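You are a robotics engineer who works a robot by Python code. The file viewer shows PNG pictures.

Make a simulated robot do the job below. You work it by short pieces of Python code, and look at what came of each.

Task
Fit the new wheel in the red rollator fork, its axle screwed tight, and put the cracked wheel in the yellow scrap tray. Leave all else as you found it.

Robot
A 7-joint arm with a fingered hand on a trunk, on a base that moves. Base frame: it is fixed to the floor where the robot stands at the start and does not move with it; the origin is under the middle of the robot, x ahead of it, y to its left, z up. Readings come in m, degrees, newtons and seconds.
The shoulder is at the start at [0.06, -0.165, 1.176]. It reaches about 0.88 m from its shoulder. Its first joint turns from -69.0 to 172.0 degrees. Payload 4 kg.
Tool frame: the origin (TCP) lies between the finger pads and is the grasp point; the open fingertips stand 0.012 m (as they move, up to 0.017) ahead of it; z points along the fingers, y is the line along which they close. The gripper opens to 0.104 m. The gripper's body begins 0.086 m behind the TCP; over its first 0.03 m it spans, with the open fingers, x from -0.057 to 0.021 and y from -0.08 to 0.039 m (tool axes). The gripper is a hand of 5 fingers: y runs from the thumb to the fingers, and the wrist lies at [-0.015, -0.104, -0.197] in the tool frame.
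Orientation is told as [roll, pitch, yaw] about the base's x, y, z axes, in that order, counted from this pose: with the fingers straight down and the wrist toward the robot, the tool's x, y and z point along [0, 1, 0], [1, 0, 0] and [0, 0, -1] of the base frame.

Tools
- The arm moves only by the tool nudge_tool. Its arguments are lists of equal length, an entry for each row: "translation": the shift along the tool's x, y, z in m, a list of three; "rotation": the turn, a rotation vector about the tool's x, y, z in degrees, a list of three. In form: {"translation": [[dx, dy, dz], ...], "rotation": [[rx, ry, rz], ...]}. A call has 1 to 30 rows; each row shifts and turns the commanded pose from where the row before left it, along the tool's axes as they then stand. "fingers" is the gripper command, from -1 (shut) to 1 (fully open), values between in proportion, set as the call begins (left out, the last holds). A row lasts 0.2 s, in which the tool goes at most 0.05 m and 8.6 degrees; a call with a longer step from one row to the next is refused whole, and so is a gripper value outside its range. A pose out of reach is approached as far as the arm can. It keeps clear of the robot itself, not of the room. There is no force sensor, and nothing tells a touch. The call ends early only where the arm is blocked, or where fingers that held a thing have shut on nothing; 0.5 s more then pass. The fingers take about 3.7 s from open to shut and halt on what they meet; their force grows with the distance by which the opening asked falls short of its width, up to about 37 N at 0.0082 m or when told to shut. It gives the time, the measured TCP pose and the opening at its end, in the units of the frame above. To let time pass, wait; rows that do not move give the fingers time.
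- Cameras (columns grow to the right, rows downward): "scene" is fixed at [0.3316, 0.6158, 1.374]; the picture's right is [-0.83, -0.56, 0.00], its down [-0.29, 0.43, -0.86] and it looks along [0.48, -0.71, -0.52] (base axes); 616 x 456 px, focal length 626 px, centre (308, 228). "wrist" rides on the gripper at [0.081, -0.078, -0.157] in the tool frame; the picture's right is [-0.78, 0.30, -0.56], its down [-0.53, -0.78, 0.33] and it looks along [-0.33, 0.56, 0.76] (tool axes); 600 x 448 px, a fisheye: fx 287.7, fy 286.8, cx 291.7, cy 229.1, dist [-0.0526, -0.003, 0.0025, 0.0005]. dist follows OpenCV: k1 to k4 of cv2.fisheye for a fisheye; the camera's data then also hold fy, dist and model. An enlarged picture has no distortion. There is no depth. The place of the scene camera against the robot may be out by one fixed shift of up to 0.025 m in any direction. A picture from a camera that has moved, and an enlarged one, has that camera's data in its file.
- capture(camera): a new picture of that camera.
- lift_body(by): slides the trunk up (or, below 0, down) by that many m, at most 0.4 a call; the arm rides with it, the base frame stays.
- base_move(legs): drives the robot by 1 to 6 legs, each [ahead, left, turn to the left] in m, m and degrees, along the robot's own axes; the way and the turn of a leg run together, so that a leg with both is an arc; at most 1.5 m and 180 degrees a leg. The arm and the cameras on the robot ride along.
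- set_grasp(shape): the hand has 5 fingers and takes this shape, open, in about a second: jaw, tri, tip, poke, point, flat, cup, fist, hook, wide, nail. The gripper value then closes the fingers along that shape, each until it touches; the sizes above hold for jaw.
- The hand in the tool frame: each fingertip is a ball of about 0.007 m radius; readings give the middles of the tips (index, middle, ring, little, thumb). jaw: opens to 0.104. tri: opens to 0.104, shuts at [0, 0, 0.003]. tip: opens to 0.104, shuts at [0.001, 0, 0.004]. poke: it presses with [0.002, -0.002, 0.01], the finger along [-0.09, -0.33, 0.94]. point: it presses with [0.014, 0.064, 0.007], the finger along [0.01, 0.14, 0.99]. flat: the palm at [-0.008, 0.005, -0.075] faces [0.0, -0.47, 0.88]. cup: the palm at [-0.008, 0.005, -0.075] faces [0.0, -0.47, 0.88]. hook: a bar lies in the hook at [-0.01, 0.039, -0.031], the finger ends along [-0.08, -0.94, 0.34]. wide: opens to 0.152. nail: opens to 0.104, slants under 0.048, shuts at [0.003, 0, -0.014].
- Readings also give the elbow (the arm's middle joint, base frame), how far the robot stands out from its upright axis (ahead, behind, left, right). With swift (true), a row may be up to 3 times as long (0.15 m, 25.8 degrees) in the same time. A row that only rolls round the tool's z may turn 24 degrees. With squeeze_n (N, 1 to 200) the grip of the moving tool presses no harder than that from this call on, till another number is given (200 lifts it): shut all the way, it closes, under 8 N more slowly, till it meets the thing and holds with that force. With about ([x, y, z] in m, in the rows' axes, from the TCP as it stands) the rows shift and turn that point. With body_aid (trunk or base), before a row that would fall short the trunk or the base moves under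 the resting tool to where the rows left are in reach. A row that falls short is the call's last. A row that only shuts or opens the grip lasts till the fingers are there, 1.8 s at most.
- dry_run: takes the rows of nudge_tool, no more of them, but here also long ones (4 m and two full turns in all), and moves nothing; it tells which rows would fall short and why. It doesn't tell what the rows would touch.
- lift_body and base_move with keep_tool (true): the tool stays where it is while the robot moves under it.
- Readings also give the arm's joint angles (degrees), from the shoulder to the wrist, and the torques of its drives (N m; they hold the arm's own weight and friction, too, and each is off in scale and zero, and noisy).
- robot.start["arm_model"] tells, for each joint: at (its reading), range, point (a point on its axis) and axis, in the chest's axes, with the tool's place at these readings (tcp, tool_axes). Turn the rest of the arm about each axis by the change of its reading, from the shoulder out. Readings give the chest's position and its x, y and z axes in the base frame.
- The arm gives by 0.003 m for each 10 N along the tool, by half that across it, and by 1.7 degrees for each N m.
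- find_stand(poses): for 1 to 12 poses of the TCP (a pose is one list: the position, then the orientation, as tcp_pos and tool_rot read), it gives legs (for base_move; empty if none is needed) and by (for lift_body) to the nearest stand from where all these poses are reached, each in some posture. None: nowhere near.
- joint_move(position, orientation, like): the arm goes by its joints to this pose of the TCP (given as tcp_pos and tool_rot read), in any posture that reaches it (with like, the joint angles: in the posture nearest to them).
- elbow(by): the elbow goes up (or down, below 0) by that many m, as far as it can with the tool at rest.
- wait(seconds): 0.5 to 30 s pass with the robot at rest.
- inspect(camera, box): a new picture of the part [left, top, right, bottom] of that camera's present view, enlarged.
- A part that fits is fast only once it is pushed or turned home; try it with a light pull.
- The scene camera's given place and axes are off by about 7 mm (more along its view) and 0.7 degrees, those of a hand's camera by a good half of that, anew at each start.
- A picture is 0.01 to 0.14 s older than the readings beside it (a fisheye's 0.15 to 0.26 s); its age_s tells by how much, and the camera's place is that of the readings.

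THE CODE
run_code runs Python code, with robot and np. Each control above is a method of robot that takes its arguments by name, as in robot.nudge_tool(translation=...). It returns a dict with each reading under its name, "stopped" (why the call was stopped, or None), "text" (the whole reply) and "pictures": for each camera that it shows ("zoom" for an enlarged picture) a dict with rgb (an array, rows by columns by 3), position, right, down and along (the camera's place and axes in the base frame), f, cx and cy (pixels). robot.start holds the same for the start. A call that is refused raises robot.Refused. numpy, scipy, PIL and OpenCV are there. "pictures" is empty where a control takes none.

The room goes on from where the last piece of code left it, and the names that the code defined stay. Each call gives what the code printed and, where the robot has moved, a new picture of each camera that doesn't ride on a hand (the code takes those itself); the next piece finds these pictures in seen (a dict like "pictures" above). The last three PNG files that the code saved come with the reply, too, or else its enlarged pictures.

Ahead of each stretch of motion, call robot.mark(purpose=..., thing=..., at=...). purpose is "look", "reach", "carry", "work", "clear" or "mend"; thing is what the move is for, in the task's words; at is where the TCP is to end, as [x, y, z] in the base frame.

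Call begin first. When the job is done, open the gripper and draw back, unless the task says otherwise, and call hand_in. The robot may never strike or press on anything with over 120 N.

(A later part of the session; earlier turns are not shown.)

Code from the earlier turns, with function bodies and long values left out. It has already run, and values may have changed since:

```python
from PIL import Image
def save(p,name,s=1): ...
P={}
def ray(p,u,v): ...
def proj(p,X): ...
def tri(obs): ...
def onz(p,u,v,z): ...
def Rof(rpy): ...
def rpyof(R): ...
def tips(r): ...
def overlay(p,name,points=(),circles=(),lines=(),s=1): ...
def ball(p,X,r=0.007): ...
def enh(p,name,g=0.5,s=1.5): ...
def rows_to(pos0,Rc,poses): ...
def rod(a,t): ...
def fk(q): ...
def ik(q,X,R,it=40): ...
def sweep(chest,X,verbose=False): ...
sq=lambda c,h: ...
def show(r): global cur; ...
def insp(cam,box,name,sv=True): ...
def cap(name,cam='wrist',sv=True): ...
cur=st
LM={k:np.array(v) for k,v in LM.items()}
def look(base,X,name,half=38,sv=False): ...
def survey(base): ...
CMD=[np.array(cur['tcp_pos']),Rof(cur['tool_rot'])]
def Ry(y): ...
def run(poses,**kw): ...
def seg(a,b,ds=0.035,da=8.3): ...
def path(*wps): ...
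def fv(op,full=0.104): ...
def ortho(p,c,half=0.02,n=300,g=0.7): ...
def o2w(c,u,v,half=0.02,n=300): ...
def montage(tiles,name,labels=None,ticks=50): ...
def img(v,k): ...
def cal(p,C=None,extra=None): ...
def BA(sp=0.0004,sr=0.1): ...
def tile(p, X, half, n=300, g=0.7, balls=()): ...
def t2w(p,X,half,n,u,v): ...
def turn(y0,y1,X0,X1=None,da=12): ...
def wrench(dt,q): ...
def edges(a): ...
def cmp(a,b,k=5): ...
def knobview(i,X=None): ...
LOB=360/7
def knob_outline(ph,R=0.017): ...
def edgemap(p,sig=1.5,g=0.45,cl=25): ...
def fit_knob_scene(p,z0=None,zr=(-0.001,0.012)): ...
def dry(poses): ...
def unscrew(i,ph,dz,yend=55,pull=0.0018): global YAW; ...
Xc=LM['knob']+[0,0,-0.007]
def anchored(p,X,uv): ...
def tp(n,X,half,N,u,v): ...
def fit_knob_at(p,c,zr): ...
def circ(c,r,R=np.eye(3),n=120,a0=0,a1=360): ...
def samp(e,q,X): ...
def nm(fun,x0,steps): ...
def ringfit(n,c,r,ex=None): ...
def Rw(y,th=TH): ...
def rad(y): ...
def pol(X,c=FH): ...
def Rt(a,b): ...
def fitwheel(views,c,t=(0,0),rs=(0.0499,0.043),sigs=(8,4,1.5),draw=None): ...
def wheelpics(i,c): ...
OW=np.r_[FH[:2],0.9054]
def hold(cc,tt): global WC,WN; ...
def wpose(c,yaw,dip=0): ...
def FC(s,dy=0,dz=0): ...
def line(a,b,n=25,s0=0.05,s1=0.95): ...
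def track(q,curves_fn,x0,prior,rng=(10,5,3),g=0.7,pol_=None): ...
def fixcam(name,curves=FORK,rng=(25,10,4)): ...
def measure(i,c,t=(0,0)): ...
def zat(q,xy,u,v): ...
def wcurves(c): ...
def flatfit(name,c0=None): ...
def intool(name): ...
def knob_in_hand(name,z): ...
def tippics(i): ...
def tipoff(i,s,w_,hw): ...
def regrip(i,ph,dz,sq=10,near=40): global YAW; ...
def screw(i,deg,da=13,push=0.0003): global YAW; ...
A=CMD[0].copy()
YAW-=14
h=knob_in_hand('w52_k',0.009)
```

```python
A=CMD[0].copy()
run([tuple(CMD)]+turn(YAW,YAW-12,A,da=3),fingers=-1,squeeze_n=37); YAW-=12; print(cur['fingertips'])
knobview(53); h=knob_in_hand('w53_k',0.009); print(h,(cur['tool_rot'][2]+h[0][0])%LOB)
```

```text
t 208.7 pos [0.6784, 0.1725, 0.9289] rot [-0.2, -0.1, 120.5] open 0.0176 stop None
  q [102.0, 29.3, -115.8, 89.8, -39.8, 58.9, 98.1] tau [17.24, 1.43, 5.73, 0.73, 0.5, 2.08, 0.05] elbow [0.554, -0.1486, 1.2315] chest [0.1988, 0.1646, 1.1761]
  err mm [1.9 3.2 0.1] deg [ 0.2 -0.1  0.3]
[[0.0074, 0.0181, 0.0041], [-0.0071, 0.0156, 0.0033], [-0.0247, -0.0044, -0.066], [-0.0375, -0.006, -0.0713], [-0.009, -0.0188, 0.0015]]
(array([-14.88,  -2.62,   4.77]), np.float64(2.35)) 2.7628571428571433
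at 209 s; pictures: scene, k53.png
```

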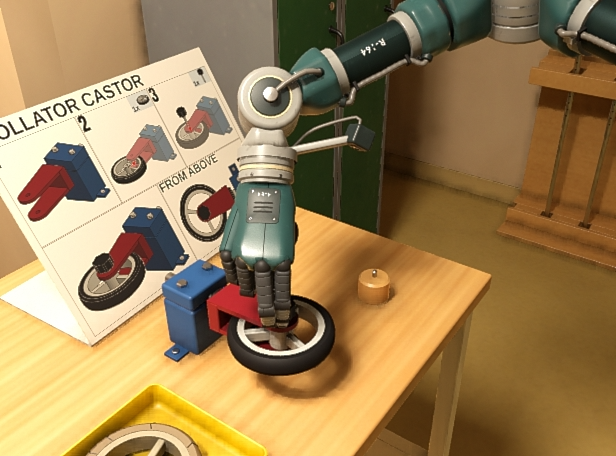

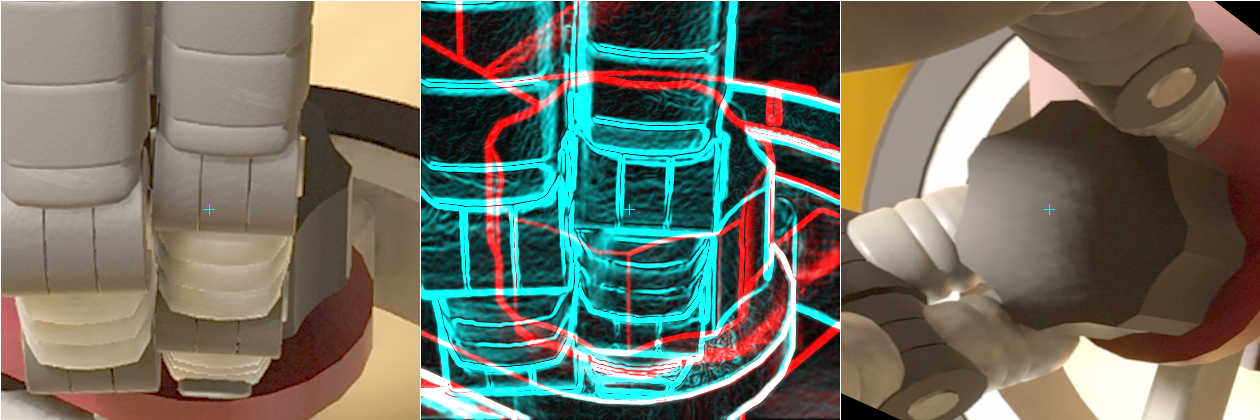

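```python
up=CMD[0]+[0,0,0.075]
robot.mark(purpose='clear',thing='axle',at=up.tolist())
run([tuple(CMD)],fingers=fv(0.052))
run(path((up,CMD[1],0.02)),fingers=fv(0.07))
cap('s54','scene',False); cap('w54'); look('s54',Xc,'s54_k',38); look('s54',OW,'s54_g',55,True); look('w54',LM['knob'],'w54_k',40)
print(fit_knob_scene(P['s54_k'],zr=(-0.002,0.003)),flatfit('s54_g'))
tl=[tile(cal(P[n]),Xc,0.025,420,0.45) for n in ('s1_knob','s54_k')]
montage([[tl[0],tl[1],ortho(cal(P['w54_k']),LM['knob'],0.03,420,0.5)]],'k54.png')
```

```text
t 211.1 pos [0.6765, 0.1711, 0.9282] rot [0.0, -0.1, 120.5] open 0.0521 stop None
  q [101.9, 29.1, -116.0, 89.7, -39.9, 59.0, 98.4] tau [17.5, -1.27, 8.51, -0.62, 0.56, -0.14, -0.3] elbow [0.5576, -0.1512, 1.2307] chest [0.1979, 0.1639, 1.1768]
  err mm [ 0.   1.8 -0.6] deg [0.1 0.1 0.3]
t 212.3 pos [0.6768, 0.1698, 1.0033] rot [0.0, -0.1, 120.5] open 0.068 stop None
  q [108.7, 30.4, -112.8, 90.3, -36.7, 65.4, 102.2] tau [16.94, -0.77, 8.65, -0.72, 0.62, -0.12, -0.19] elbow [0.546, -0.157, 1.2669] chest [0.1976, 0.1639, 1.1768]
  err mm [ 0.3  0.5 -0.5] deg [0.1 0.1 0.3]
(array([ 3.17,  0.15, -0.19]), np.float64(2.12)) (array([-0.15,  0.76]), 110)
at 212 s; pictures: scene, w54.png, s54_g.png, k54.png
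```

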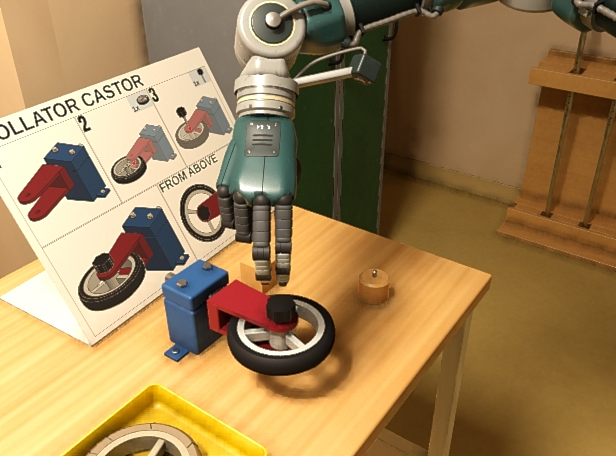

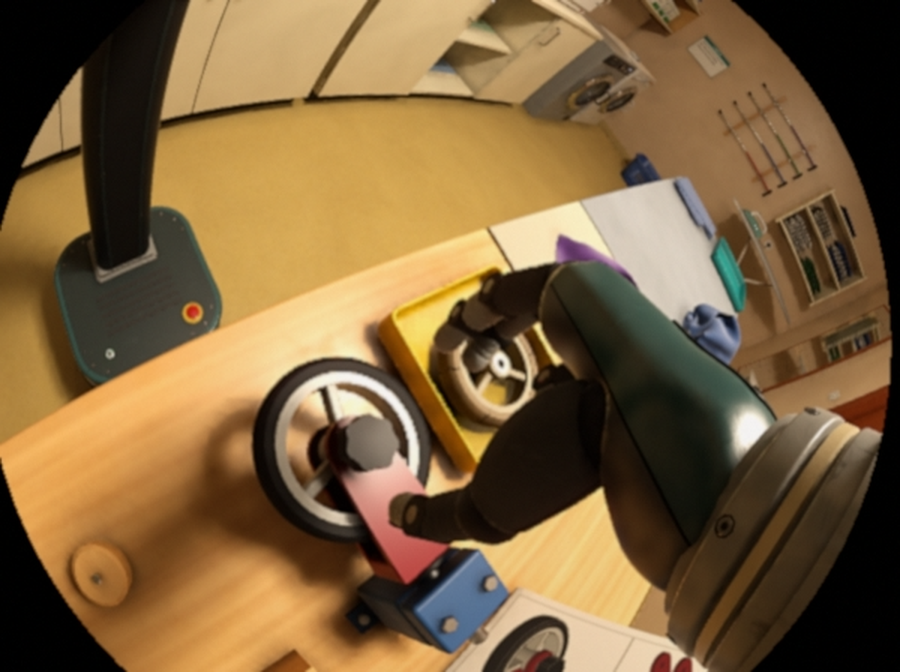

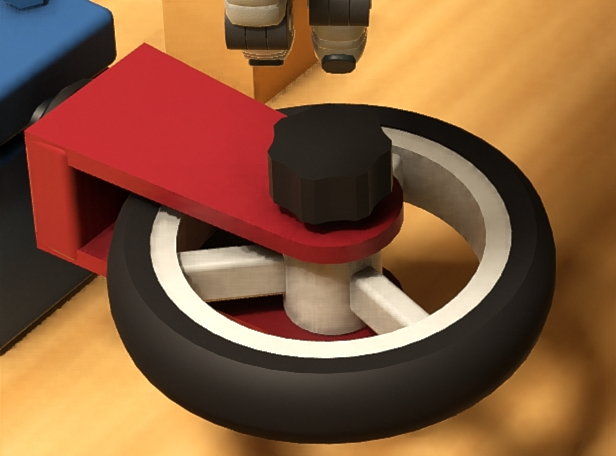

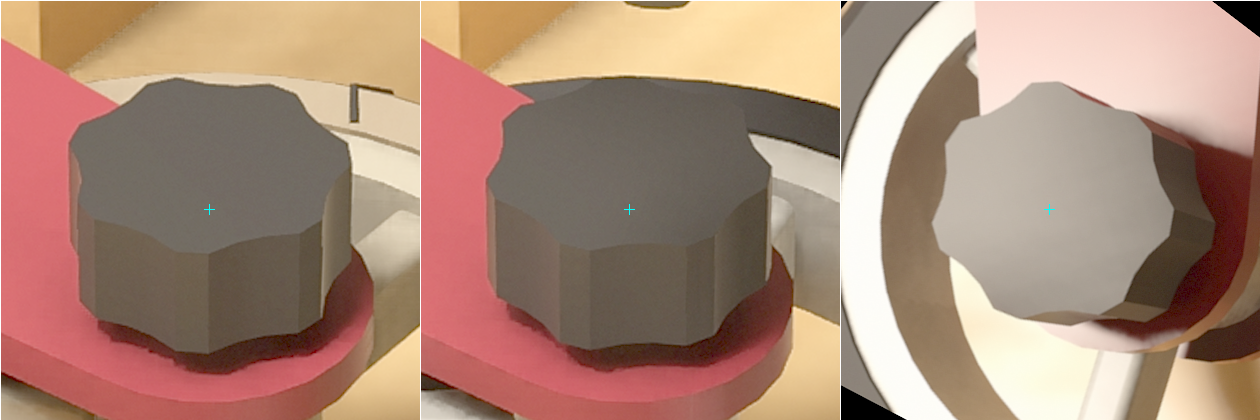

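```python
end=np.array([0.57,0.10,1.06])
robot.mark(purpose='clear',thing='axle',at=end.tolist())
ps=path((end,Ry(-215),0.035)); t=dry(ps); print(t); assert t.startswith('every')
run(ps,fingers=1)
cap('w55'); cap('s55','scene',False)
Image.fromarray(np.hstack([P['s0']['rgb'],P['s55']['rgb']])).save('ba.png')
```

```text
every row is in reach
t 213.6 pos [0.5696, 0.1002, 1.0587] rot [0.0, 0.0, 145.4] open 0.102 stop None
  q [116.5, 42.2, -109.5, 108.2, -34.6, 81.0, 90.9] tau [13.82, -2.3, 6.83, -0.51, 0.76, 0.12, -0.28] elbow [0.4939, -0.2148, 1.2865] chest [0.1966, 0.1625, 1.1758]
  err mm [-0.4  0.2 -1.3] deg [0.  0.  0.4]
at 214 s; pictures: scene, w55.png, ba.png
```

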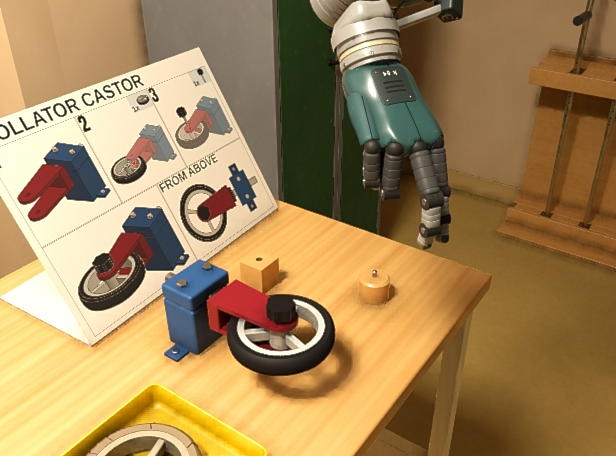

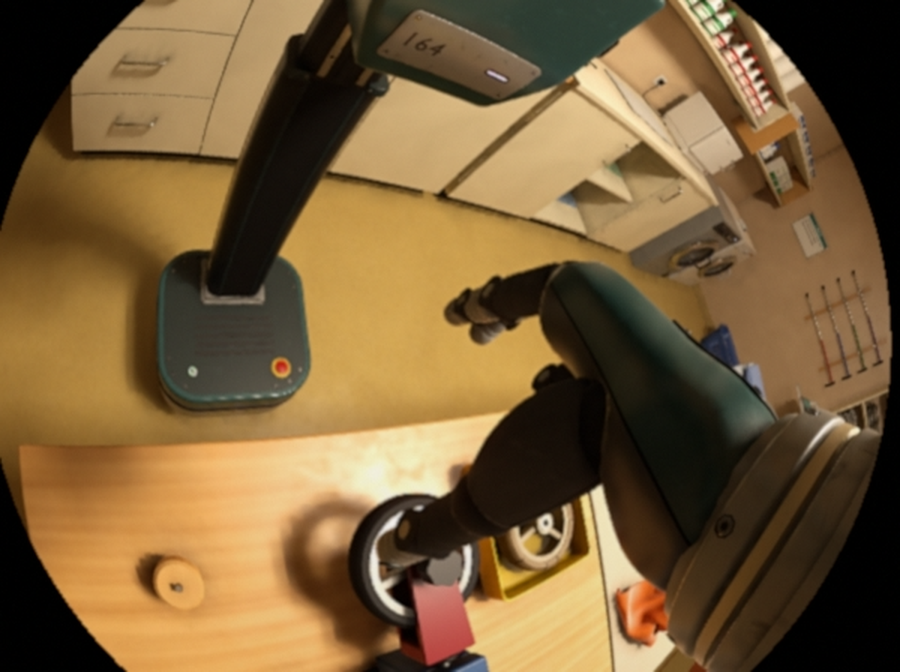

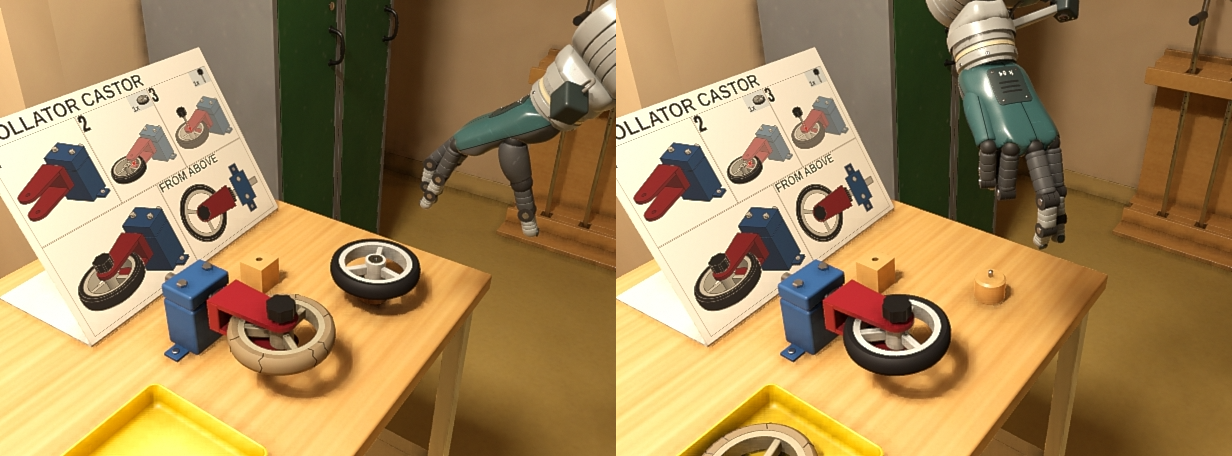

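Request:
hand_in()

```text
Handed in.
```

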